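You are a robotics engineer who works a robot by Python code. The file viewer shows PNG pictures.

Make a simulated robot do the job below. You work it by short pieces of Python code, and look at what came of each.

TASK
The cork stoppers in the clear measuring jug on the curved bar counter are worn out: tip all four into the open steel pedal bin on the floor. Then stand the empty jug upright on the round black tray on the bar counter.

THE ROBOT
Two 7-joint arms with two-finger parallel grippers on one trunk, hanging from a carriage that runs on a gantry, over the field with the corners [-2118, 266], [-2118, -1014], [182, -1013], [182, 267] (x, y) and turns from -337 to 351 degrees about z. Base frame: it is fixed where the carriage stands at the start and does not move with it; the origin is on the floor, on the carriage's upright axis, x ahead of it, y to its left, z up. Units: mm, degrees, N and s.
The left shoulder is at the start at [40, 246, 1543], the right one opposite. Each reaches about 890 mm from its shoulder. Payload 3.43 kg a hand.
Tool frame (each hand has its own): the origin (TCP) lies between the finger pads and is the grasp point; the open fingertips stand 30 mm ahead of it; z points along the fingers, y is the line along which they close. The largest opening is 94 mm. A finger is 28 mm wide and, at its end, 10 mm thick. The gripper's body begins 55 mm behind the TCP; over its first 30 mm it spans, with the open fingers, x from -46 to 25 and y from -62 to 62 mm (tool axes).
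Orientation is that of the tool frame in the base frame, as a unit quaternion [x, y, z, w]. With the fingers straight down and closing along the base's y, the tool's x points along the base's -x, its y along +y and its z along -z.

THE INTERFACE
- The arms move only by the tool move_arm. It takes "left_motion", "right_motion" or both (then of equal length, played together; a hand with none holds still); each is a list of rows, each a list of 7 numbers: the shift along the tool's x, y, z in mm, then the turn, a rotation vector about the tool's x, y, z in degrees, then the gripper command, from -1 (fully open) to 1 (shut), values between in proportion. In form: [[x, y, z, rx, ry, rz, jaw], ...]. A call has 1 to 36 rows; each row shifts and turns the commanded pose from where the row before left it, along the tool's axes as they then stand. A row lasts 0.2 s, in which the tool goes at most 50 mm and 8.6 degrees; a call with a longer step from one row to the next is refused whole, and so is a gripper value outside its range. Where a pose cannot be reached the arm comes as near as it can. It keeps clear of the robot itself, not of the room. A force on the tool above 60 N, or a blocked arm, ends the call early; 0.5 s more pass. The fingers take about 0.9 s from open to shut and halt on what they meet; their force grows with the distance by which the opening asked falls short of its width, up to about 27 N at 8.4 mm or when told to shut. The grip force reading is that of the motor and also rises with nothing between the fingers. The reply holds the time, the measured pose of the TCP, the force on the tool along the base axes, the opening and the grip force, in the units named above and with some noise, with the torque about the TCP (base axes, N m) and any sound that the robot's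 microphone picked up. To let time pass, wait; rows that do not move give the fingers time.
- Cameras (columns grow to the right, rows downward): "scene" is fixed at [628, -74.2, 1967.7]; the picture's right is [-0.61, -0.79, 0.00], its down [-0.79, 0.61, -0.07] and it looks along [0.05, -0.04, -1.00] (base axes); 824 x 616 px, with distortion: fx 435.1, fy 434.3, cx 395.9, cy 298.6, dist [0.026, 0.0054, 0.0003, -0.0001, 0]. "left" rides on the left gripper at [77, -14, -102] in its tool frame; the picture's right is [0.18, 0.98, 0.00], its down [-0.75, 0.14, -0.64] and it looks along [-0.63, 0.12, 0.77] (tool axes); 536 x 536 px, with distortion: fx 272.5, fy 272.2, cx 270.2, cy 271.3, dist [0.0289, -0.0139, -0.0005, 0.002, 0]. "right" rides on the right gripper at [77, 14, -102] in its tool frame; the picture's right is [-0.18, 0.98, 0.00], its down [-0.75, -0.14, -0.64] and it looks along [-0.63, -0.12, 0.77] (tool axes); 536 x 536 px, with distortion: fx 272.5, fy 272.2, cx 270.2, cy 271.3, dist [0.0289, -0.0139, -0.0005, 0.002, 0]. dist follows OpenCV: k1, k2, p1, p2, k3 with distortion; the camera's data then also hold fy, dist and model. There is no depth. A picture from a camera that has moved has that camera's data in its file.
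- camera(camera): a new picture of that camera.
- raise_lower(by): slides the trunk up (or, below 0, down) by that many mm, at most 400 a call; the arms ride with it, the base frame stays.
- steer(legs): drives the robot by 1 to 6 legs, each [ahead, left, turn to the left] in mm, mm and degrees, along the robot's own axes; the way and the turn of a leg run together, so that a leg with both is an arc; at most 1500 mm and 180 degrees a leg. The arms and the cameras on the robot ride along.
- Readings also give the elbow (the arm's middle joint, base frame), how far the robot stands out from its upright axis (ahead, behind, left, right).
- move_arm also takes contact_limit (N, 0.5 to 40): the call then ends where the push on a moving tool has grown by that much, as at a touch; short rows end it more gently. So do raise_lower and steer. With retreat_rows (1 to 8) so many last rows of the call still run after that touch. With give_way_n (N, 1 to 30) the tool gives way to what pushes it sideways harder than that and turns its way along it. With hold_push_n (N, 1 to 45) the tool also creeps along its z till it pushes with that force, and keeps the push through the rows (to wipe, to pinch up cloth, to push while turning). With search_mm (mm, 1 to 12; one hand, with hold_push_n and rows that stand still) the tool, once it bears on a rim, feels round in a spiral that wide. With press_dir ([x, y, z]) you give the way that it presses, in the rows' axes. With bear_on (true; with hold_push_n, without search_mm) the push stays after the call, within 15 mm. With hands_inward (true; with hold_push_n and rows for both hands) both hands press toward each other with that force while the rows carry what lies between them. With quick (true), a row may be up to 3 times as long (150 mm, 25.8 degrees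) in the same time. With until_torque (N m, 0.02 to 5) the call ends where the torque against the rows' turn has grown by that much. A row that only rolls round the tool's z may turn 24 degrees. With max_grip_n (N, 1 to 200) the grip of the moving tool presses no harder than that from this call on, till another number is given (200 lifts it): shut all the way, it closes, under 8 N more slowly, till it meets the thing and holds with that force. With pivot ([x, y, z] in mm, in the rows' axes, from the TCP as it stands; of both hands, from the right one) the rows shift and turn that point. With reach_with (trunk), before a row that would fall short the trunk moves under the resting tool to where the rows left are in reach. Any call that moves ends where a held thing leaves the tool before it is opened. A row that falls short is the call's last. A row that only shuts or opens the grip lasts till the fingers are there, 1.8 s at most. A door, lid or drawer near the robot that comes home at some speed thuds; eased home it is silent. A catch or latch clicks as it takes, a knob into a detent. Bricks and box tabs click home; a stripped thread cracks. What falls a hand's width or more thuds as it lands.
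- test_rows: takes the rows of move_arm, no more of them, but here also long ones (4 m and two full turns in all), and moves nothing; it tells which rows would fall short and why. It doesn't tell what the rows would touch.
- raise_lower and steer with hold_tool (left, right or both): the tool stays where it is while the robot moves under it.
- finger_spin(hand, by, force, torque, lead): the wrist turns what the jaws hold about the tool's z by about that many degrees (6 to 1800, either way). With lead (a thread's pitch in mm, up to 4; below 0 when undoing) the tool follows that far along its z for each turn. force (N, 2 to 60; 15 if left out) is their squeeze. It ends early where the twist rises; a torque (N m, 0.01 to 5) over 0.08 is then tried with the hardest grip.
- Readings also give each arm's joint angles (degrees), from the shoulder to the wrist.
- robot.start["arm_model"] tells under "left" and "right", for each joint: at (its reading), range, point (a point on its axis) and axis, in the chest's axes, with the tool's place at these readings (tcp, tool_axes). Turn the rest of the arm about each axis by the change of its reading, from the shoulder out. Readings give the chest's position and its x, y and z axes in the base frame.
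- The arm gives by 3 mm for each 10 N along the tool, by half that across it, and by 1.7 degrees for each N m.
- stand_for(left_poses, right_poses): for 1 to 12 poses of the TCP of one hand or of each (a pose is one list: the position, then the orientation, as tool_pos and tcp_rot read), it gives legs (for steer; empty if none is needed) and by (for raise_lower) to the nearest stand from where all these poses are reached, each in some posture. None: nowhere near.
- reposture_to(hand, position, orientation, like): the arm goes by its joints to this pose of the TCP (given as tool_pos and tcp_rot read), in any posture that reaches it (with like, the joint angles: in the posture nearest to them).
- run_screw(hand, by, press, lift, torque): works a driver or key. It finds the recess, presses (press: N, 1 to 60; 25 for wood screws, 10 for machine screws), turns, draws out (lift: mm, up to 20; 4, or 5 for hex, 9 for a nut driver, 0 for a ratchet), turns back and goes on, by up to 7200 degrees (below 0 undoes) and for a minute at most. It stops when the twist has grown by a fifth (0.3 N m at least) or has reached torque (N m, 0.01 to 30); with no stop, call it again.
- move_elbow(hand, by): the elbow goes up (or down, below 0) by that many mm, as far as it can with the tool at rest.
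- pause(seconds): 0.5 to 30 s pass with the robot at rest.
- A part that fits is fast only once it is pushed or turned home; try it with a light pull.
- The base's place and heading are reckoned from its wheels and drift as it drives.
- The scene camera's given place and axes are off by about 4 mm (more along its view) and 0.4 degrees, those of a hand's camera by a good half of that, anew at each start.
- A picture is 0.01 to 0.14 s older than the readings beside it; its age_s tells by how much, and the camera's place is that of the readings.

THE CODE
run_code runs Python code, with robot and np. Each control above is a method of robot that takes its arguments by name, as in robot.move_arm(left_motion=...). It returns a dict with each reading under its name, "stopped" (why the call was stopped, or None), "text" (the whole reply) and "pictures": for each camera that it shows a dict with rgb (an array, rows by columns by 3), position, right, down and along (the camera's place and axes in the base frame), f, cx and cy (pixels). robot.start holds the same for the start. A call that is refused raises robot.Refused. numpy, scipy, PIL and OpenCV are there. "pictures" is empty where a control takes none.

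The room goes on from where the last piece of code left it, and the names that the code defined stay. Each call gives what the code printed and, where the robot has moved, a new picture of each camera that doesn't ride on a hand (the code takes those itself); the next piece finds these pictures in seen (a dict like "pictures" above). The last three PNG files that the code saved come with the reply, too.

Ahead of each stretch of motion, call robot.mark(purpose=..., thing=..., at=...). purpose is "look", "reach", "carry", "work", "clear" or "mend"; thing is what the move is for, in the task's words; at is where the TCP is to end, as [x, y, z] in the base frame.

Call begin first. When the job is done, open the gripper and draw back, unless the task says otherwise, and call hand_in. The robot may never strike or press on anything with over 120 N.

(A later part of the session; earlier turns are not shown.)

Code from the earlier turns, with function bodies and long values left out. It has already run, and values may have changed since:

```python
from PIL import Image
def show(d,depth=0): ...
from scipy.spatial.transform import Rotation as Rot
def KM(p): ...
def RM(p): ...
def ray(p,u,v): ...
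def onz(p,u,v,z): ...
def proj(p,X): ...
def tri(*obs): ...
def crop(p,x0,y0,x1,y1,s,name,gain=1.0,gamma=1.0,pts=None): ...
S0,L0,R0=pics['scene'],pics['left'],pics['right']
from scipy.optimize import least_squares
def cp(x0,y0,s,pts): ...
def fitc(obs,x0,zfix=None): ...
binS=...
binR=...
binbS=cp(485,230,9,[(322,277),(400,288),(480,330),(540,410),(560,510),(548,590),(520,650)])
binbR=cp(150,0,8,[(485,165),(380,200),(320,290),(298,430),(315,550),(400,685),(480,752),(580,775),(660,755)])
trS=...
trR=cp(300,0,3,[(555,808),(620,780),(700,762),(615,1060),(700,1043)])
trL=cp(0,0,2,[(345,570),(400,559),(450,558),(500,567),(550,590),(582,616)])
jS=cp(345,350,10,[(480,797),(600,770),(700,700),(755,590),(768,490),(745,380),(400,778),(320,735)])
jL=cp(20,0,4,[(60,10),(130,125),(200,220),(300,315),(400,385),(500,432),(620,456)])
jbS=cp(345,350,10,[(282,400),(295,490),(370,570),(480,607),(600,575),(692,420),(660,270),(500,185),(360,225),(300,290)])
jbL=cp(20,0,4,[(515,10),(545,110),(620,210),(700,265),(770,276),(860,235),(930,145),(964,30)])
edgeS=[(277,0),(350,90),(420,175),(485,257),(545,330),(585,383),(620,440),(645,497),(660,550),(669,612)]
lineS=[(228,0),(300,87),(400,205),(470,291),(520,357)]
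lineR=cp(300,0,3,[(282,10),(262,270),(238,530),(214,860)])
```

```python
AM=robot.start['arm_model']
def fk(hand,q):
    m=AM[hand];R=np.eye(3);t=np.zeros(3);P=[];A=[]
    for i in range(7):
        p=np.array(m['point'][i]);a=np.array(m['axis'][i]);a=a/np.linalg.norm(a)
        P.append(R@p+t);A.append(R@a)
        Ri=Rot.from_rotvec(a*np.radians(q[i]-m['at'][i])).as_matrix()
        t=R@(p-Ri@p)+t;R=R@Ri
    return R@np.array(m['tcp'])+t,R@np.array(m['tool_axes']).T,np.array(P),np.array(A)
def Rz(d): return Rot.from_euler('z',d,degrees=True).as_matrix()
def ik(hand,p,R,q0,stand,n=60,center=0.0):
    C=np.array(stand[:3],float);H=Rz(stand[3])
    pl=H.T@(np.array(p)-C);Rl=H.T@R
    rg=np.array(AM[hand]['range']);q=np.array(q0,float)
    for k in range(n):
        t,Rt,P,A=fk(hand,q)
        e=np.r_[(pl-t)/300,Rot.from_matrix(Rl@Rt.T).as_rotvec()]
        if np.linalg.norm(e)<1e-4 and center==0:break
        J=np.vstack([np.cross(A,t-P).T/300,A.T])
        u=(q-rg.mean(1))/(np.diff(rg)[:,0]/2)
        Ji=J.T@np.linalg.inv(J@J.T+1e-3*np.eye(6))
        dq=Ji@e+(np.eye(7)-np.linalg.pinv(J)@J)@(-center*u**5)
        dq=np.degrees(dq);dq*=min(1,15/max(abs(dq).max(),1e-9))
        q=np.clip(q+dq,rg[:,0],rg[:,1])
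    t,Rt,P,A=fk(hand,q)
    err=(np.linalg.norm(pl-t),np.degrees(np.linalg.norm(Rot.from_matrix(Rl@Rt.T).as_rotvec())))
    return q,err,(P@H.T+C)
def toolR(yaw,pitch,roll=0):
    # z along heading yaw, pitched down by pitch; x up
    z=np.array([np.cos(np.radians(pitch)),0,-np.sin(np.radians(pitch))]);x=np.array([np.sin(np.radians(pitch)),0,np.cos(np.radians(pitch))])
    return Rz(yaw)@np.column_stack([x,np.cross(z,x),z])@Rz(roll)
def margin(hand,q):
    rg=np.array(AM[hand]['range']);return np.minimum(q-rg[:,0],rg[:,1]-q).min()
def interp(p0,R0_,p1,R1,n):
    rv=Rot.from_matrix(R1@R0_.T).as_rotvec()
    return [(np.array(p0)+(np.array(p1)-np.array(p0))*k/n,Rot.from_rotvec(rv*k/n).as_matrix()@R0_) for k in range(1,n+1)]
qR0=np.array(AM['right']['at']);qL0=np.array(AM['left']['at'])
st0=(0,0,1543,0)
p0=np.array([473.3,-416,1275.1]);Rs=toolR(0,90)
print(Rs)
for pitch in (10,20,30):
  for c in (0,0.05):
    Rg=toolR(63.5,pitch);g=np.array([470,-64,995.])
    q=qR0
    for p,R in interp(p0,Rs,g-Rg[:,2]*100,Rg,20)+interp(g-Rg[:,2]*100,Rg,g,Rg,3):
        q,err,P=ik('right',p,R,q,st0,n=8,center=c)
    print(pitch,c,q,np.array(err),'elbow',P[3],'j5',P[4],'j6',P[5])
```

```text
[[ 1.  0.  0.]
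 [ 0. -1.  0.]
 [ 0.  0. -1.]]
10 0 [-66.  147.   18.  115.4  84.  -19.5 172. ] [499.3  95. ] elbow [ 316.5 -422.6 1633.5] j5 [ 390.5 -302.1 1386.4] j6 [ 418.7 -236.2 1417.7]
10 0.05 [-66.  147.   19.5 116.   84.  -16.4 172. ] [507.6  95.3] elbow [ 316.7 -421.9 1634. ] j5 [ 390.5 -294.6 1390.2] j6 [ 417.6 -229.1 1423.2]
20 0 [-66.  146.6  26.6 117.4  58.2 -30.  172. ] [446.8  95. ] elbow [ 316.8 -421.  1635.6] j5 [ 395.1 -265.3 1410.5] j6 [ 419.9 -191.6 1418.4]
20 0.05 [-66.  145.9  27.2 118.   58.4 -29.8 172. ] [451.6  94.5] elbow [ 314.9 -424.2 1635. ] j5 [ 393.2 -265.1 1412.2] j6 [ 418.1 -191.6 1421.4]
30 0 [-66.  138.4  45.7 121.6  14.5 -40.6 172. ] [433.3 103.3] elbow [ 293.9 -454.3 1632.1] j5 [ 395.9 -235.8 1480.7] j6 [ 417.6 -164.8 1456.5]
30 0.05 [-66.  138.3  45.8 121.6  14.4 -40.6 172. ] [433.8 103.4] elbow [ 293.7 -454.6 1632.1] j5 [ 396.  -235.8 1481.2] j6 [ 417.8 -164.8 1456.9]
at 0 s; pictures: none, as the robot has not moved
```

```python
Rs=toolR(0,90,180)
def path_ypr(pa,ya,pb,yb,n):
    return [(np.array(pa)+(np.array(pb)-np.array(pa))*k/n,toolR(*(np.array(ya)+(np.array(yb)-np.array(ya))*k/n))) for k in range(1,n+1)]
def run(hand,path,q,stand,c=0.03,verbose=False):
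    worst=0;mm=999
    for i,(p,R) in enumerate(path):
        st=stand[i] if isinstance(stand,list) else stand
        q,err,P=ik(hand,p,R,q,st,n=8,center=c);worst=max(worst,err[0],err[1]);mm=min(mm,margin(hand,q))
        if verbose:print(i,p,q,np.array(err),P[3],P[4])
    return q,worst,mm,P
for pitch in (15,25,35):
 for roll in (180,0,360):
  for c in (0,0.05):
    Rg=toolR(63.5,pitch,roll);g=np.array([470,-64,995.])
    path=path_ypr(p0,(0,90,180),g-Rg[:,2]*100,(63.5,pitch,roll),24)+interp(g-Rg[:,2]*100,Rg,g,Rg,3)
    q,w,mm,P=run('right',path,qR0,st0,c)
    print(pitch,roll,c,q,round(w,1),round(mm,1),'elbow',P[3],'j5',P[4],'j6',P[5])
```

```text
15 180 0 [-66.  147.   11.  104.1  80.3  -8.8  57.2] 466.4 0.0 elbow [ 315.  -425.6 1631.9] j5 [ 424.9 -359.3 1377.7] j6 [ 460.3 -292.  1395.9]
15 180 0.05 [-66.  147.   13.3 104.5  77.1  -7.9  56.6] 463.3 0.0 elbow [ 315.5 -424.6 1632.4] j5 [ 428.2 -348.1 1382.3] j6 [ 463.1 -280.3 1399.1]
15 0 0 [ -66.   147.    11.   104.1   80.3   -8.8 -122.8] 466.3 0.0 elbow [ 315.  -425.6 1631.9] j5 [ 424.9 -359.3 1377.7] j6 [ 460.3 -292.  1395.9]
15 0 0.05 [ -66.   147.    13.2  104.5   77.2   -7.9 -123.4] 463.4 0.0 elbow [ 315.5 -424.7 1632.3] j5 [ 428.1 -348.6 1382.1] j6 [ 463.  -280.8 1399. ]
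15 360 0 [-66.  147.   19.5 116.7  76.4 -26.3 172. ] 474.5 0.0 elbow [ 316.8 -421.9 1634. ] j5 [ 387.4 -293.  1390.1] j6 [ 415.3 -223.8 1413.5]
15 360 0.05 [-66.  147.   20.8 117.3  76.7 -24.5 172. ] 482.4 0.0 elbow [ 317.  -421.4 1634.3] j5 [ 387.  -286.8 1393.3] j6 [ 413.9 -217.9 1418.6]
25 180 0 [-66.  147.   12.4 104.1  65.3 -14.   66.7] 418.6 0.0 elbow [ 315.3 -425.  1632.2] j5 [ 427.9 -353.2 1380.7] j6 [ 466.  -284.9 1380.5]
25 180 0.05 [-66.  147.   14.  104.4  63.2 -13.4  66. ] 417.1 0.0 elbow [ 315.7 -424.3 1632.5] j5 [ 430.1 -345.1 1384.1] j6 [ 467.6 -276.6 1383.2]
25 0 0 [ -66.   147.    12.4  104.1   65.3  -13.9 -113.3] 418.6 0.0 elbow [ 315.3 -425.  1632.2] j5 [ 427.9 -353.2 1380.7] j6 [ 466.  -284.9 1380.5]
25 0 0.05 [ -66.   147.    13.9  104.4   63.4  -13.5 -114. ] 417.2 0.0 elbow [ 315.7 -424.4 1632.5] j5 [ 430.  -345.7 1383.9] j6 [ 467.6 -277.1 1383. ]
25 360 0 [-66.  141.4  35.4 119.7  37.8 -34.9 172. ] 435.5 0.0 elbow [ 302.6 -443.2 1632. ] j5 [ 394.9 -254.4 1440. ] j6 [ 419.4 -180.4 1433.5]
25 360 0.05 [-66.  141.2  35.7 119.9  37.9 -35.  172. ] 437.4 0.0 elbow [ 301.9 -444.3 1631.8] j5 [ 394.2 -254.3 1440.8] j6 [ 418.7 -180.3 1434.9]
35 180 0 [-66.  147.   15.1 104.1  48.9 -16.9  75.9] 374.5 0.0 elbow [ 315.9 -423.9 1632.8] j5 [ 433.5 -341.3 1387. ] j6 [ 471.9 -275.8 1368.3]
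35 180 0.05 [-66.  147.   16.3 104.4  47.5 -16.6  75.2] 374.0 0.0 elbow [ 316.1 -423.3 1633.1] j5 [ 435.1 -335.1 1389.9] j6 [ 473.1 -269.4 1370.9]
35 0 0 [ -66.   147.    15.1  104.1   48.9  -16.9 -104.1] 374.5 0.0 elbow [ 315.9 -423.9 1632.8] j5 [ 433.6 -341.3 1387. ] j6 [ 472.  -275.8 1368.3]
35 0 0.05 [ -66.   147.    16.2  104.3   47.6  -16.6 -104.7] 374.0 0.0 elbow [ 316.1 -423.3 1633.1] j5 [ 435.  -335.6 1389.7] j6 [ 473.  -270.  1370.6]
35 360 0 [-66.  139.2  59.1 121.9 -18.2 -44.5 172. ] 440.5 0.0 elbow [ 296.7 -447.4 1639.7] j5 [ 396.9 -200.2 1540. ] j6 [ 416.1 -143.  1490.3]
35 360 0.05 [-66.  139.2  58.8 121.8 -17.6 -44.2 172. ] 439.5 0.0 elbow [ 296.8 -447.3 1639.6] j5 [ 397.7 -200.9 1538.7] j6 [ 417.1 -143.5 1489.3]
at 0 s; pictures: none, as the robot has not moved
```

```python
lidS=cp(485,230,9,[(290,535),(350,565),(420,600),(500,655),(570,710),(640,765),(700,810),(738,850),(746,878),(720,898),(670,907),(600,895),(520,865)])
lidR=cp(150,0,8,[(565,30),(595,120),(630,225),(690,380),(760,510),(820,640),(860,730),(882,757),(905,735),(915,670),(900,560),(870,430),(815,280),(750,120),(690,5)])
bc=np.array([422,-626,315.])
def lidpts(q,n=200):
    az,op,r,h,dx,dy=q
    b=np.array([np.cos(np.radians(az)),np.sin(np.radians(az)),0]);t=np.array([-b[1],b[0],0])
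    hinge=bc+np.array([dx,dy,0])+b*130+[0,0,h]
    u=-b*np.cos(np.radians(op))+np.array([0,0,1])*np.sin(np.radians(op))
    a=np.linspace(0,2*np.pi,n)[:,None]
    return hinge+u*130+r*(np.cos(a)*u+np.sin(a)*t)
def res(q):
    X=lidpts(q,720);o=[]
    for p,pts in((S0,lidS),(R0,lidR)):
        uv=proj(p,X)
        o+=[np.min(np.linalg.norm(uv-np.array(w),axis=1)) for w in pts]
    return o+[q[4]/10,q[5]/10,(q[2]-126)/3,q[3]/10]
for op in (70,85,100):
    r=least_squares(res,[112,op,126,0,0,0],diff_step=1e-2,x_scale=[1,1,1,1,1,1]);print(r.x,round(r.cost,1))
X=lidpts(r.x,17);print(X)
crop(S0,485,230,605,340,8,'a.png',gain=2,gamma=.8,pts=proj(S0,lidpts(r.x)))
crop(R0,150,0,290,130,7,'b.png',gain=2,gamma=.8,pts=proj(R0,lidpts(r.x)))
```

```text
[106.5  85.  127.5  71.5   8.9  51.8] 90.6
[106.3  84.2 125.   63.7   5.6  51.9] 89.8
[105.4 108.1 114.  116.6   3.1  -9.6] 275.1
[[ 370.4 -437.3  663.5]
 [ 329.  -451.5  655.2]
 [ 295.4 -468.7  631.8]
 [ 274.7 -486.4  596.6]
 [ 269.9 -501.7  555.2]
 [ 281.9 -512.5  513.7]
 [ 308.7 -517.   478.5]
 [ 346.4 -514.5  455.1]
 [ 389.2 -505.5  446.8]
 [ 430.5 -491.3  455.1]
 [ 464.1 -474.1  478.5]
 [ 484.9 -456.5  513.7]
 [ 489.6 -441.1  555.2]
 [ 477.7 -430.4  596.6]
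 [ 450.8 -425.9  631.8]
 [ 413.1 -428.3  655.2]
 [ 370.4 -437.3  663.5]]
at 0 s; pictures: a.png, b.png
```

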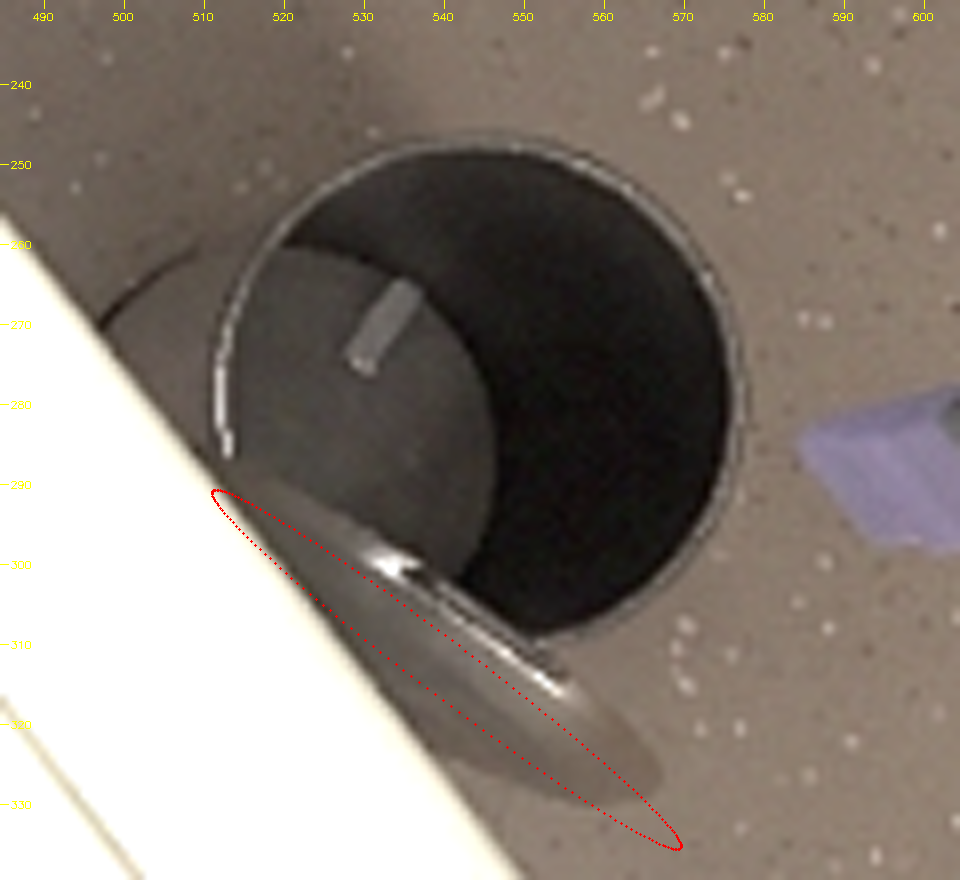

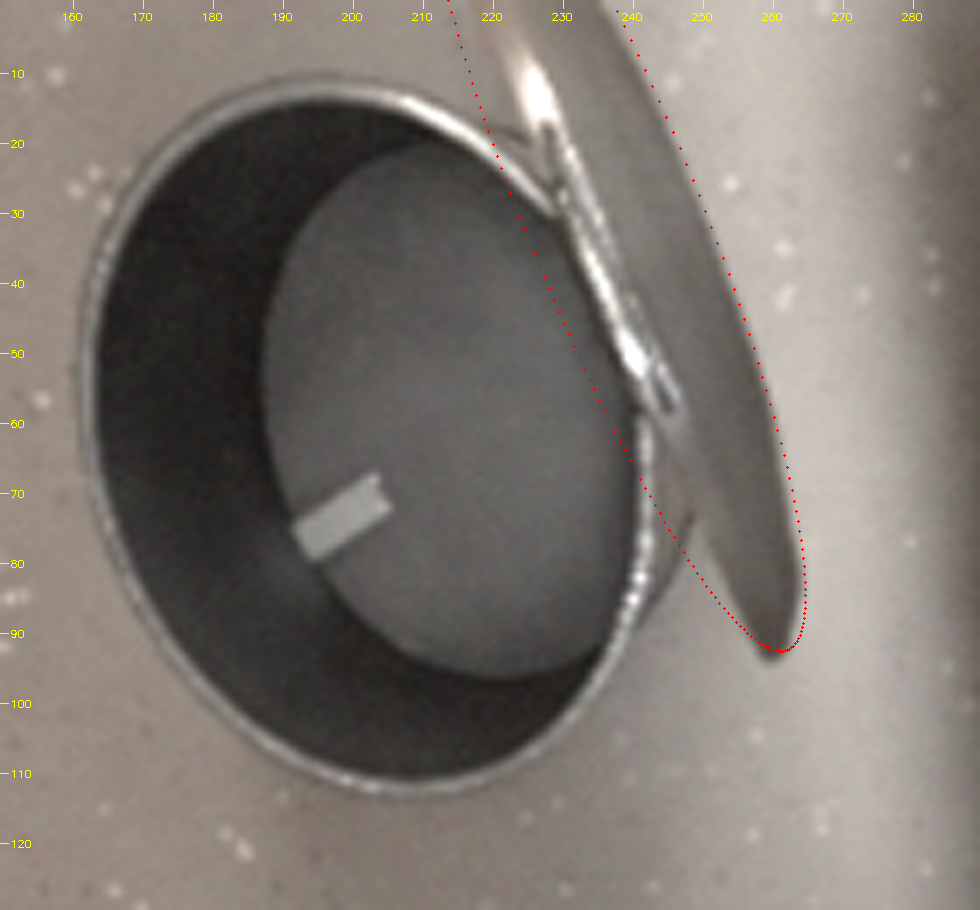

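```python
def Ry(d): return Rot.from_euler('y',d,degrees=True).as_matrix()
def pour_path(yaw,gp,lip_rel,keys,step=6):
    # keys: (tilt, lip xyz); lip_rel = lip - TCP in (s,left,up) of upright jug
    out=[]
    for (t0,l0),(t1,l1) in zip(keys[:-1],keys[1:]):
        n=max(int(np.ceil(abs(t1-t0)/step)),int(np.ceil(np.linalg.norm(np.array(l1)-l0)/35)),1)
        for k in range(1,n+1):
            t=t0+(t1-t0)*k/n;l=np.array(l0)+(np.array(l1)-np.array(l0))*k/n
            out.append((l-Rz(yaw)@Ry(t)@lip_rel,toolR(yaw,gp+t,180)))
    return out
def sim(cx,cy,h,HA,HB,gp,yawp,c=0.03,tmax=130):
    st=(cx,cy,HA,h)
    pa=np.array([cx,cy,HA])+Rz(h)@np.array([603,100.2,-397.8])
    g=np.array([468,-66,1000.]);Rg=toolR(63.5,gp,180)
    path=path_ypr(pa,(h,90,180),g-Rg[:,2]*100,(63.5,gp,180),16)+interp(g-Rg[:,2]*100,Rg,g,Rg,3)
    q,w,mm,P=run('left',path,qL0,st,c);print(' grasp',q,round(w,1),round(mm,1),'el',P[3],'j5',P[4])
    lip_rel=np.array([168,0,45.]);s=Rz(yawp)@[1,0,0]
    B=np.array([425,-635,0.])
    above=B+s*0+[0,0,1080]-Rz(yawp)@lip_rel
    path=interp(g,Rg,g+[0,0,50],Rg,2)+path_ypr(g+[0,0,50],(63.5,gp,180),above,(yawp,gp,180),16)
    q,w,mm,P=run('left',path,q,st,c);print(' above',q,round(w,1),round(mm,1),'el',P[3],'j5',P[4])
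    d=HA-HB;st=(cx,cy,HB,h)
    keys=[(0,B+[0,0,1080-d]),(60,B-s*20+[0,0,470]),(90,B-s*30+[0,0,385]),(tmax,B-s*30+[0,0,350])]
    for i in range(3):
        q,w,mm,P=run('left',pour_path(yawp,gp,lip_rel,keys[i:i+2]),q,st,c);print(' pour',keys[i+1][0],q,round(w,1),round(mm,1),'el',P[3],'j5',P[4],'j6',P[5])
for cfg in [(182,-850,30,1450,1050,20,20),(182,-850,15,1400,1050,20,20),(100,-800,10,1400,1000,20,20),(182,-750,0,1450,1050,20,20)]:
    print(cfg);sim(*cfg)
```

```text
(182, -850, 30, 1450, 1050, 20, 20)
 grasp [ 14.6  20.3  -2.9  64.1  20.8 -18.8  24.6] 0.0 14.1 el [ 131.4 -461.  1149.9] j5 [ 344.4 -290.4 1068.8]
 above [-55.4  25.6 -50.4 124.3  44.7  13.5  -7.7] 0.0 10.6 el [-184.2 -633.  1254.1] j5 [  37.2 -773.5 1143. ]
 pour 60 [-44.8 -23.  -34.7 131.8  84.  -50.1 -90.1] 5.5 0.0 el [  -2.4 -844.1  815.6] j5 [ 267.6 -754.1  825.8] j6 [ 257.6 -693.2  777.8]
 pour 90 [   5.3  -23.    -0.6  105.    84.    -5.4 -139.2] 370.2 0.0 el [ 211.9 -701.7  742.5] j5 [ 444.3 -551.2  809. ] j6 [ 417.8 -483.   781.5]
 pour 130 [ 68.3 -10.5 147.   34.3  74.2  83.1 -93.3] 567.3 0.0 el [ 378.1 -504.5  901. ] j5 [ 538.7 -382.   700.3] j6 [ 557.3 -439.2  650.3]
(182, -850, 15, 1400, 1050, 20, 20)
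 grasp [ -5.4  23.   21.   85.5  17.6 -28.1  24.2] 0.0 12.5 el [ 119.9 -463.8 1091.2] j5 [ 340.8 -287.3 1057. ]
 above [-63.6  22.5 -54.6 130.6  57.5  21.4  -8.8] 39.6 0.0 el [-142.1 -571.9 1240.3] j5 [  42.7 -769.5 1151.4]
 pour 60 [-49.1 -16.1 -34.3 136.8  83.8 -51.9 -70.4] 0.0 0.2 el [ -32.  -767.5  820.6] j5 [ 252.6 -759.4  824.1] j6 [ 259.6 -695.1  780.1]
 pour 90 [   3.   -23.    -1.9  118.3   84.     0.1 -134.6] 374.7 0.0 el [ 237.4 -718.4  740.6] j5 [ 478.  -619.1  855.9] j6 [ 469.9 -545.9  829.7]
 pour 130 [  71.4   -4.   147.    44.9   67.7   80.4 -110.8] 513.3 0.0 el [ 460.9 -527.2  916.6] j5 [ 603.3 -405.2  702.3] j6 [ 614.9 -454.5  642.7]
(100, -800, 10, 1400, 1000, 20, 20)
 grasp [ -5.7  37.8  -2.4  84.8  35.3 -39.3  40.3] 0.0 12.7 el [  64.9 -346.4 1129.7] j5 [ 328.5 -274.  1050.1]
 above [-49.2  10.6 -62.1 125.7  65.2  14.4 -15.9] 0.0 7.6 el [-152.1 -558.9 1168. ] j5 [  36.7 -770.6 1143.5]
 pour 60 [-40.2 -23.  -37.7 134.9  84.  -35.6 -93.3] 57.4 0.0 el [ -52.3 -729.2  751.7] j5 [ 227.6 -736.6  803.3] j6 [ 246.  -676.9  756.4]
 pour 90 [  15.1  -23.    -3.7  110.5   84.    12.1 -126.8] 414.2 0.0 el [ 229.4 -663.5  707.8] j5 [ 471.1 -609.8  848.5] j6 [ 477.6 -535.4  825.2]
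 pour 130 [  84.    -2.   147.    51.7   60.9   89.8 -107.2] 552.1 0.0 el [ 425.2 -487.4  938.2] j5 [ 589.2 -353.6  747.7] j6 [ 611.7 -392.1  683.5]
(182, -750, 0, 1450, 1050, 20, 20)
 grasp [-37.5  51.9  -8.4  94.4  54.8 -44.9  63.3] 0.0 4.9 el [ 117.2 -239.9 1262.4] j5 [ 317.2 -258.  1060.6]
 above [-58.2   0.3 -59.8 105.5  73.1  31.4   3. ] 0.0 7.3 el [ -57.7 -529.  1257.9] j5 [  54.2 -772.2 1161. ]
 pour 60 [-54.4 -15.4 -47.8 130.5  83.2 -38.1 -43.8] 0.0 0.8 el [ -26.4 -616.3  846.5] j5 [ 228.8 -741.9  834.6] j6 [ 259.6 -695.1  780.1]
 pour 90 [  -5.4  -23.    -7.1  117.8   84.    -8.2 -122.4] 365.1 0.0 el [ 223.7 -639.8  738.1] j5 [ 495.6 -629.   821.9] j6 [ 509.8 -557.3  794.1]
 pour 130 [  69.4  -23.   128.6   73.5   84.    24.1 -104.5] 554.6 0.0 el [ 516.1 -613.7  918.7] j5 [ 628.7 -468.2  701.5] j6 [ 592.1 -508.2  645.2]
at 0 s; pictures: none, as the robot has not moved
```

```python
import itertools,time
t0=time.time()
lip_rel=np.array([168,0,45.]);B=np.array([425,-635,0.]);out=[]
def best_ik(hand,p,R,st,seeds,c=0.15):
    b=None
    for q0 in seeds:
        q,err,P=ik(hand,p,R,q0,st,n=25,center=c);q,err,P=ik(hand,p,R,q,st,n=6)
        if max(err)<1 and (b is None or margin(hand,q)>b[0]): b=(margin(hand,q),q,P)
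    return b
seeds=[np.array([10,20,0,50,0,-70,0.]),np.array([10,45,60,50,-40,-70,0.])]
gp=20;yawp=22;s=Rz(yawp)@[1,0,0]
def ppose(t,l,yaw=yawp): return l-Rz(yaw)@Ry(t)@lip_rel,toolR(yaw,gp+t,180)
for h,cy,H in itertools.product((-45,-20,0,20),(-1000,-900,-800),(1000,1100,1180)):
    st=(180,cy,H,h)
    b=best_ik('left',*ppose(140,B-s*30+[0,0,360]),st,seeds)
    if b is None: continue
    q=b[1]
    keys=[(140,B-s*30+[0,0,360]),(90,B-s*30+[0,0,385]),(60,B-s*20+[0,0,450])]
    q2,w,mm,P=run('left',pour_path(yawp,gp,lip_rel,keys,10),q,st,0.1)
    print(h,cy,H,'end',round(b[0]),b[1],b[2][3],'| T60',q2,round(w,1),round(mm))
print(time.time()-t0)
```

```text
-45 -900 1180 end 8 [   1.7   24.3   67.8   10.2   -0.  -103.3   -7.8] [ 514.4 -651.5  883.7] | T60 [ 31.8 -23.  147.  135.3 -75.6 -37.2  -2.4] 390.6 0
-45 -800 1180 end 1 [   3.5    7.8   78.9   33.2  -29.9 -114.4   25.4] [ 454.8 -618.6  849.5] | T60 [-58.    5.7 -33.5 110.2  51.5 -42.7  50.3] 210.0 0
0 -900 1100 end 0 [  34.6    9.7   29.1    7.5  -23.6 -115.    27.6] [ 430.7 -582.   842.6] | T60 [-26.6  62.3 -54.6 133.2   1.9 -72.4  99.4] 209.4 0
2.4380617141723633
at 0 s; pictures: none, as the robot has not moved
```

```python
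gp=20
def jugR(Rt,gp_=None):
    # jug frame (s,left,up) from tool orientation
    return Rt@toolR(0,gp if gp_ is None else gp_,180).T
ang=np.linspace(0,2*np.pi,72,endpoint=False)
def jug_pts(cen=97,top=45,bot=-97,rt=57,rb=49):
    rim=np.c_[cen+(rt+14*np.exp(-((ang+np.pi)%(2*np.pi)-np.pi)**2/.1))*np.cos(ang),rt*np.sin(ang),np.full(72,top)]
    base=np.c_[cen+rb*np.cos(ang),rb*np.sin(ang),np.full(72,bot)]
    return rim,base
rimP,baseP=jug_pts()
def roll_pose(psi,beta,rho,mouth):
    Rt=toolR(psi,beta,180-rho);J=jugR(Rt)
    return np.array(mouth)-J@np.array([97,0,45.]),Rt
for rho in (0,30,60,90,110,130,140,150,160):
    p,Rt=roll_pose(10,15,rho,[0,0,0]);J=jugR(Rt);rim=rimP@J.T+p;base=baseP@J.T+p
    print(rho,'T',round(np.degrees(np.arccos(J[2,2]))),'axis',np.round(J[:,2],2)*100,'lip',rim[rim[:,2].argmin()],'base low',base[base[:,2].argmin()],'tcp',p)
def simroll(stA,stB,psi,beta,c):
    cx,cy,HA,h=stA
    pa=np.array([cx,cy,HA])+Rz(h)@np.array([603,100.2,-397.8])
    g=np.array([468,-66,1000.]);Rg=toolR(63.5,gp,180)
    path=path_ypr(pa,(h,90,180),g-Rg[:,2]*100,(63.5,gp,180),16)+interp(g-Rg[:,2]*100,Rg,g,Rg,3)
    q,w,mm,P=run('left',path,qL0,stA,c);print(' grasp',q,round(w,1),round(mm,1),'el',P[3],'j5',P[4])
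    # carry pose (in world at stand B, trunk high)
    pB,RB=roll_pose(psi,gp,0,[425,-690,1100])
    loc=Rz(-stB[3])@(pB-[stB[0],stB[1],0]);pA=Rz(h)@loc+[cx,cy,0]
    path=interp(g,Rg,g+[0,0,50],Rg,2)+path_ypr(g+[0,0,50],(63.5,gp,180),pA,(psi-stB[3]+h,gp,180),12)
    q,w,mm,P=run('left',path,q,stA,c);print(' carry',pA,q,round(w,1),round(mm,1),'el',P[3])
    d=HA-stB[2];path=[]
    for k in range(1,21):
        rho=155*k/20;u=min(1,rho/100)
        path.append(roll_pose(psi,gp+(beta-gp)*k/20,rho,[425,-690+50*u,(1100-d)*(1-u)+410*u]))
    q,w,mm,P=run('left',path,q,stB,c);print(' pour ',q,round(w,1),round(mm,1),'el',P[3],'j5',P[4])
for cfg in [((-20,-500,1543,0),(-200,-950,1043,0),10,12),((-20,-500,1543,15),(-150,-1000,1043,15),10,12),((0,-550,1543,15),(-150,-1000,1143,0),0,12),((0,-550,1543,15),(-100,-1000,1143,15),5,12)]:
    for c in (0,.05):
        print(cfg,c);simroll(*cfg,c)
```

```text
0 T 5 axis [ -9.  -2. 100.] lip [-55.9  -9.9  -5. ] base low [ -35.9   -6.3 -145.7] tcp [-91.3 -16.1 -53.3]
30 T 29 axis [-20.  44.  87.] lip [-20.4  45.5 -27.6] base low [  10.8  -23.7 -148. ] tcp [-82.2 -52.8 -43.5]
60 T 57 axis [-35.  77.  54.] lip [-13.1  28.  -47.9] base low [  38.   -84.6 -118.2] tcp [-70.3 -78.8 -16.8]
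90 T 85 axis [-49.  87.   9.] lip [ -1.7   4.8 -56.8] base low [  67.9 -119.1  -61.4] tcp [-59.  -87.   19.6]
110 T 103 axis [-56.  80. -22.] lip [  6.1 -11.2 -55.6] base low [  84.9 -122.9  -16.3] tcp [-53.2 -81.4  44.5]
130 T 120 axis [-60.  62. -49.] lip [ 18.5 -21.4 -49.5] base low [ 101.7 -107.    27.7] tcp [-49.7 -67.5  66.5]
140 T 127 axis [-61.  51. -61.] lip [ 27.6 -20.9 -45.3] base low [110.8 -89.7  47.2] tcp [-48.9 -57.9  75.4]
150 T 134 axis [-61.  37. -70.] lip [ 35.3 -18.4 -40.9] base low [117.6 -68.2  64. ] tcp [-48.9 -46.9  82.7]
160 T 140 axis [-61.  22. -76.] lip [ 55.6  13.3 -40.2] base low [121.5 -43.2  77. ] tcp [-49.5 -34.9  88.1]
((-20, -500, 1543, 0), (-200, -950, 1043, 0), 10, 12) 0
 grasp [ 33.1  31.5 -94.7  59.1  65.8 -81.9  78.1] 0.0 0.4 el [ 184.3 -103.5 1285.7] j5 [ 313.4 -206.1 1053.6]
 carry [ 509.5 -256.8 1055. ] [  50.9   35.9 -123.4   85.8   64.6  -56.9   70.8] 0.0 1.7 el [ 234.1  -76.3 1346.9]
 pour  [  1.9   7.  -18.2  64.9  25.8   7.6 172. ] 1.0 0.0 el [-119.4 -672.6  706.6] j5 [ 116.5 -730.2  557.8]
((-20, -500, 1543, 0), (-200, -950, 1043, 0), 10, 12) 0.05
 grasp [  39.2   35.9 -102.6   65.9   45.9  -88.   100. ] 0.0 6.2 el [ 199.4  -79.9 1311.9] j5 [ 320.3 -189.6 1078.7]
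 carry [ 509.5 -256.8 1055. ] [  55.7   34.1 -130.9   85.8   64.6  -60.6   76.1] 0.0 4.2 el [ 251.1  -83.7 1360.2]
 pour  [  0.1   0.   -5.1  66.3  15.   10.8 161.1] 0.0 10.9 el [-128.1 -706.5  704.2] j5 [ 117.8 -728.3  562.3]
((-20, -500, 1543, 15), (-150, -1000, 1043, 15), 10, 12) 0
 grasp [ 36.4  13.8 -91.2  43.7  54.5 -69.3  77.5] 5.6 0.0 el [ 134.1 -151.4 1271.7] j5 [ 310.4 -221.9 1059.5]
 carry [ 459.5 -206.8 1055. ] [  46.1   34.  -113.2   85.6   54.6  -42.8   65. ] 0.0 16.9 el [ 110.5  -38.9 1328. ]
 pour  [  5.8   7.6 -27.2  62.3  19.1   9.2 172. ] 0.7 0.0 el [-123.5 -706.1  709.8] j5 [ 117.3 -730.6  559.8]
((-20, -500, 1543, 15), (-150, -1000, 1043, 15), 10, 12) 0.05
 grasp [ 37.   14.3 -92.4  44.3  53.4 -70.4  79.1] 0.0 2.1 el [ 135.2 -148.3 1273.6] j5 [ 310.4 -219.8 1060.8]
 carry [ 459.5 -206.8 1055. ] [ 36.3  35.4 -98.3  86.2  51.2 -36.7  56.5] 0.0 17.4 el [  75.6  -42.8 1303.2]
 pour  [  2.5  -2.3  -6.7  63.5   2.2  11.8 153.9] 0.0 18.1 el [-126.5 -756.8  706.3] j5 [ 118.1 -726.3  563.7]
((0, -550, 1543, 15), (-150, -1000, 1143, 0), 0, 12) 0
 grasp [ 30.1  17.3 -76.3  45.8  60.3 -56.9  65.2] 21.3 0.0 el [ 123.5 -187.9 1258.9] j5 [ 312.9 -243.5 1053.7]
 carry [ 381.5 -126.8 1055. ] [ 26.5  54.3 -93.3  95.1  54.8 -28.1  59. ] 0.0 14.3 el [   3.2  -28.5 1342.4]
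 pour  [  7.2   3.8  18.6  35.5 -22.3  32.2 139.9] 8.9 1.6 el [ -38.5 -721.7  811.9] j5 [ 122.9 -661.2  585.2]
((0, -550, 1543, 15), (-150, -1000, 1143, 0), 0, 12) 0.05
 grasp [ 30.2  17.4 -76.7  45.9  60.1 -57.3  65.6] 21.5 0.0 el [ 123.8 -187.1 1259.4] j5 [ 312.8 -242.9 1053.8]
 carry [ 381.5 -126.8 1055. ] [ 18.4  53.8 -81.7  95.7  51.  -25.2  55.4] 0.0 14.4 el [ -18.6  -35.9 1330.8]
 pour  [ 16.    4.7  43.6  16.7 -45.5  26.9 109.6] 13.0 0.0 el [   4.4 -704.8  826.3] j5 [ 116.3 -646.8  571. ]
((0, -550, 1543, 15), (-100, -1000, 1143, 15), 5, 12) 0
 grasp [ 30.1  17.3 -76.3  45.8  60.3 -56.9  65.2] 21.3 0.0 el [ 123.5 -187.9 1258.9] j5 [ 312.9 -243.5 1053.7]
 carry [ 428.4 -248.5 1055. ] [ 31.9  42.7 -98.   93.9  52.7 -29.9  52.5] 0.0 13.8 el [  55.4  -65.8 1311.5]
 pour  [ 20.6  -0.7  28.1  10.1 -39.8  33.3 110.2] 247.8 0.0 el [  12.5 -703.8  835.5] j5 [ 123.  -668.2  575.5]
((0, -550, 1543, 15), (-100, -1000, 1143, 15), 5, 12) 0.05
 grasp [ 30.2  17.4 -76.7  45.9  60.1 -57.3  65.6] 21.5 0.0 el [ 123.8 -187.1 1259.4] j5 [ 312.8 -242.9 1053.8]
 carry [ 428.4 -248.5 1055. ] [ 23.   42.6 -85.2  94.7  47.9 -26.   47.2] 0.0 13.9 el [  26.   -74.6 1294.9]
 pour  [ 11.5  -2.7  12.4  30.  -23.8  32.2 131.8] 16.9 13.8 el [ -28.3 -735.7  817.2] j5 [ 125.  -682.   583.3]
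at 0 s; pictures: none, as the robot has not moved
```

```python
for stA in [(170,-800,1543,20),(170,-700,1543,20),(170,-600,1543,20),(170,-720,1543,35),(170,-650,1543,45),(100,-700,1543,30)]:
    cx,cy,HA,h=stA
    for c in (0,.05):
        pa=np.array([cx,cy,HA])+Rz(h)@np.array([603,100.2,-397.8])
        g=np.array([468,-66,1000.]);Rg=toolR(63.5,gp,180)
        path=path_ypr(pa,(h,90,180),g-Rg[:,2]*100,(63.5,gp,180),16)+interp(g-Rg[:,2]*100,Rg,g,Rg,3)
        q,w,mm,P=run('left',path,qL0,stA,c);print(stA,c,pa,q,round(w,1),round(mm,1),'el',P[3],'j5',P[4])
Rg=toolR(63.5,20,180)
print(robot.stand_for(left_poses=[list(np.r_[g,Rot.from_matrix(Rg).as_quat()]),list(np.r_[g-Rg[:,2]*100,Rot.from_matrix(Rg).as_quat()])])['text'])
```

```text
(170, -800, 1543, 20) 0 [ 702.4 -499.6 1145.2] [ 6.1 20.1 -1.7 56.7 29.5 -9.5 33. ] 0.0 14.2 el [ 145.  -424.4 1229.5] j5 [ 348.  -290.8 1081.1]
(170, -800, 1543, 20) 0.05 [ 702.4 -499.6 1145.2] [  6.2  21.4  -4.4  56.5  30.5 -10.6  35.4] 0.0 14.2 el [ 142.9 -418.8 1231.8] j5 [ 346.9 -290.3 1080.3]
(170, -700, 1543, 20) 0 [ 702.4 -399.6 1145.2] [  2.   28.7 -32.4  68.7  50.9 -27.3  46.3] 0.0 14.1 el [ 107.5 -303.4 1238.8] j5 [ 332.2 -280.2 1065.5]
(170, -700, 1543, 20) 0.05 [ 702.4 -399.6 1145.2] [  0.8  26.5 -28.1  69.   49.6 -24.9  43.3] 0.0 14.1 el [ 106.2 -314.4 1233.6] j5 [ 334.7 -282.7 1066.7]
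(170, -600, 1543, 20) 0 [ 702.4 -299.6 1145.2] [  2.5  26.2 -47.5  74.2  68.4 -33.9  40.7] 14.2 0.0 el [ 112.2 -221.8 1230.1] j5 [ 330.6 -277.8 1056.1]
(170, -600, 1543, 20) 0.05 [ 702.4 -299.6 1145.2] [ -2.   20.8 -35.9  75.6  63.8 -26.3  34.5] 4.7 0.0 el [ 101.5 -253.2 1219. ] j5 [ 337.  -284.7 1062.1]
(170, -720, 1543, 35) 0 [ 606.5 -292.1 1145.2] [ 16.5  14.7 -33.1  53.5  40.4 -16.1  37.9] 0.0 15.0 el [ 119.6 -369.8 1232.1] j5 [ 342.3 -288.3 1074.6]
(170, -720, 1543, 35) 0.05 [ 606.5 -292.1 1145.2] [ 16.9  15.4 -34.7  53.3  40.8 -16.9  39.2] 0.0 15.0 el [ 119.  -366.5 1233.4] j5 [ 341.4 -287.7 1074. ]
(170, -650, 1543, 45) 0 [ 525.5 -152.8 1145.2] [ 22.2   8.2 -54.4  50.   47.5 -21.9  42.1] 0.0 15.2 el [ 110.4 -329.  1236. ] j5 [ 337.1 -284.7 1069.4]
(170, -650, 1543, 45) 0.05 [ 525.5 -152.8 1145.2] [ 22.2   8.2 -54.5  50.   47.5 -21.9  42.2] 0.0 15.2 el [ 110.4 -328.8 1236. ] j5 [ 337.  -284.6 1069.4]
(100, -700, 1543, 30) 0 [ 572.1 -311.7 1145.2] [ 23.3  12.4 -39.7  43.6  44.6 -20.1  44.5] 0.0 15.1 el [ 118.9 -343.4 1244.6] j5 [ 337.7 -285.  1072.1]
(100, -700, 1543, 30) 0.05 [ 572.1 -311.7 1145.2] [ 23.5  12.7 -40.7  43.5  44.8 -20.7  45.3] 0.0 15.1 el [ 118.7 -341.8 1245.2] j5 [ 337.1 -284.5 1071.7]
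legs: [[75.0, -450.0, 0.0]]
by: 0.0
at 0 s; pictures: scene
```

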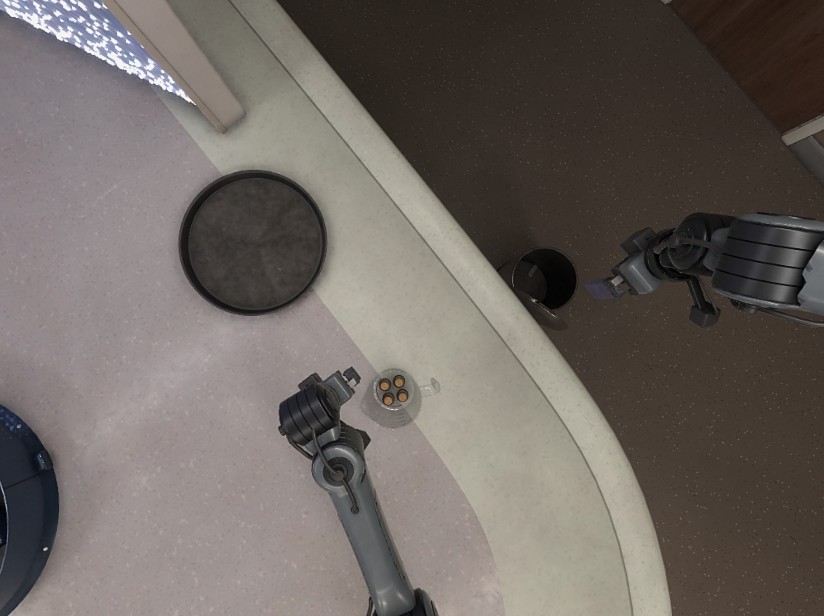

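```python
def leg_to(cur,tgt):
    th=np.radians(tgt[2]-cur[2]);d=(Rz(-cur[2])@[tgt[0]-cur[0],tgt[1]-cur[1],0])[:2]
    if abs(th)>1e-4:
        V=np.array([[np.sin(th),-(1-np.cos(th))],[1-np.cos(th),np.sin(th)]])/th;d=np.linalg.solve(V,d)
    return [float(d[0]),float(d[1]),float(np.degrees(th))]
leg=leg_to((-2,-2.7,-0.1),(155,-760,30));print(leg)
robot.mark(purpose='reach',thing='clear measuring jug',at=[468,-66,1000])
r=robot.steer(legs=[leg]);print(r['text'])
last=r
L1=robot.camera(camera='left')['pictures']['left'];R1=robot.camera(camera='right')['pictures']['right']
Image.fromarray(L1['rgb']).resize((1072,1072),Image.LANCZOS).save('l.png')
Image.fromarray(R1['rgb']).resize((1072,1072),Image.LANCZOS).save('r.png')
```

```text
[-44.18584277933652, -781.1201326649538, 30.100000000000005]
clock: 4.3
left_tool_pos: [630.9, -367.9, 1144.6]
left_tcp_rot: [-0.264, 0.965, 0.0, 0.0]
left_force: [-0.5, -0.5, 0.3]
left_torque: [0.0, 0.02, 0.02]
left_grip_width: 93.8
left_gripper_force: 0.0
left_joint angles: [35.0, -7.9, -14.9, 67.0, 10.2, -102.9, 6.8]
left_elbow: [288.9, -464.2, 1285.0]
right_tool_pos: [781.8, -877.3, 1274.5]
right_tcp_rot: [-0.263, 0.965, 0.001, 0.001]
right_force: [0.0, 0.6, 0.2]
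right_torque: [-0.02, 0.0, 0.01]
right_grip_width: 94.1
right_gripper_force: 0.2
right_joint angles: [-46.1, 131.9, 22.3, 102.3, -53.4, 20.6, 134.0]
right_elbow: [610.1, -1066.0, 1685.6]
trunk travel left (down, up): [-696.0, 85.0]
robot x, y, heading: [165.0, -759.7, 30.3]
stands out: [649.0, 94.0, 311.0, 573.0]
chest position: [162.4, -760.0, 1542.9]
chest axes: [[0.8617, 0.5074, -0.0001], [-0.5074, 0.8617, 0.0002], [0.0002, -0.0002, 1.0]]
at 4 s; pictures: scene, l.png, r.png
```

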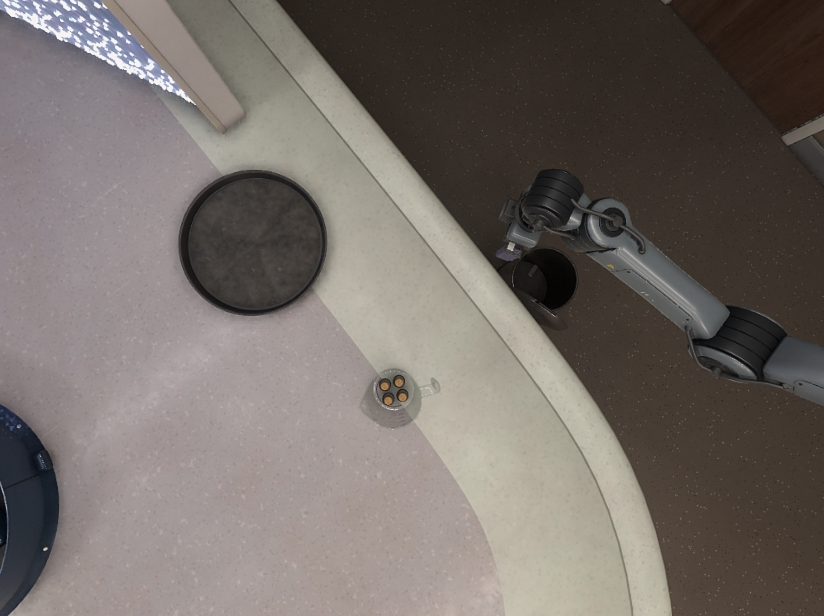

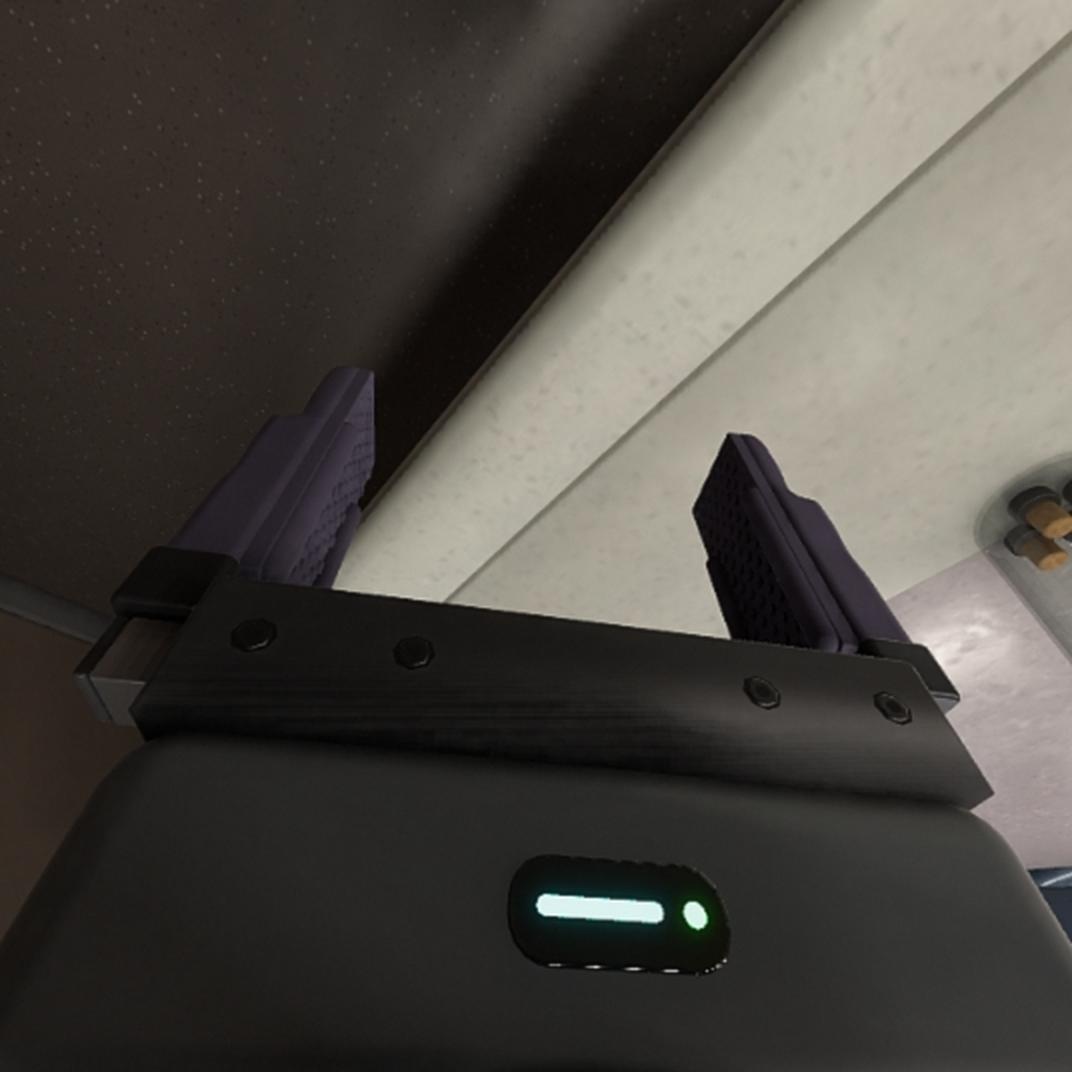

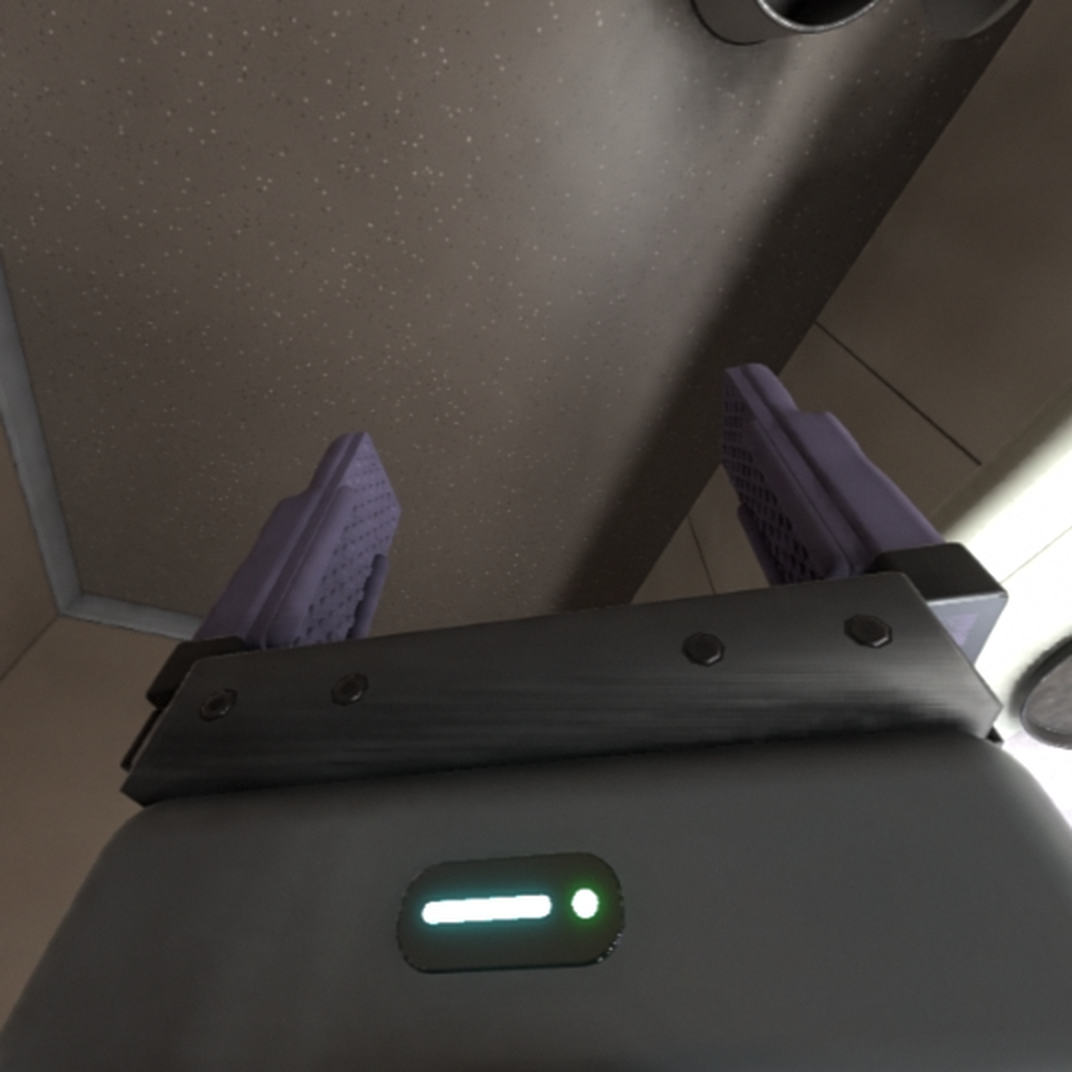

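```python
S1=seen['scene']
crop(L1,456,200,536,350,7,'a.png')
crop(R1,330,0,536,60,5,'b.png',gain=1.8,gamma=.8)
crop(S1,480,160,660,340,6,'c.png',gain=1.6,gamma=.8)
lineL=cp(0,0,2,[(1068,36),(850,232),(650,412),(450,598)])
for z in (890,905,920,935,950):
    print(z,[onz(L1,u,v,z)[:2] for u,v in lineL],'edge',[onz(L1,u,v,z)[:2] for u,v in cp(0,0,2,[(790,2),(600,220),(375,495)])],'col',[onz(L1,u,v,z)[:2] for u,v in cp(0,0,2,[(895,597),(980,552)])])
```

```text
890 [array([ 395.8, -240.4]), array([ 507.3, -241.4]), array([ 656.4, -243.1]), array([ 905.4, -241.3])] edge [array([ 477.3, -350. ]), array([ 596.4, -354. ]), array([ 848.2, -353.8])] col [array([633.3,  67.3]), array([559.8,  67.9])]
905 [array([ 403.2, -247.8]), array([ 510. , -248.8]), array([ 652.9, -250.4]), array([ 891.5, -248.8])] edge [array([ 481.3, -352.9]), array([ 595.4, -356.7]), array([ 836.7, -356.5])] col [array([630.8,  46.9]), array([560.4,  47.5])]
920 [array([ 410.6, -255.3]), array([ 512.8, -256.2]), array([ 649.4, -257.8]), array([ 877.6, -256.2])] edge [array([ 485.3, -355.8]), array([ 594.4, -359.4]), array([ 825.1, -359.3])] col [array([628.3,  26.5]), array([560.9,  27.1])]
935 [array([ 418.1, -262.8]), array([ 515.6, -263.7]), array([ 645.9, -265.2]), array([ 863.6, -263.6])] edge [array([ 489.3, -358.7]), array([ 593.5, -362.1]), array([ 813.6, -362. ])] col [array([625.7,   6.2]), array([561.5,   6.7])]
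950 [array([ 425.5, -270.3]), array([ 518.3, -271.1]), array([ 642.4, -272.5]), array([ 849.7, -271.1])] edge [array([ 493.3, -361.5]), array([ 592.5, -364.8]), array([ 802. , -364.7])] col [array([623.2, -14.2]), array([562. , -13.7])]
at 4 s; pictures: a.png, b.png, c.png
```

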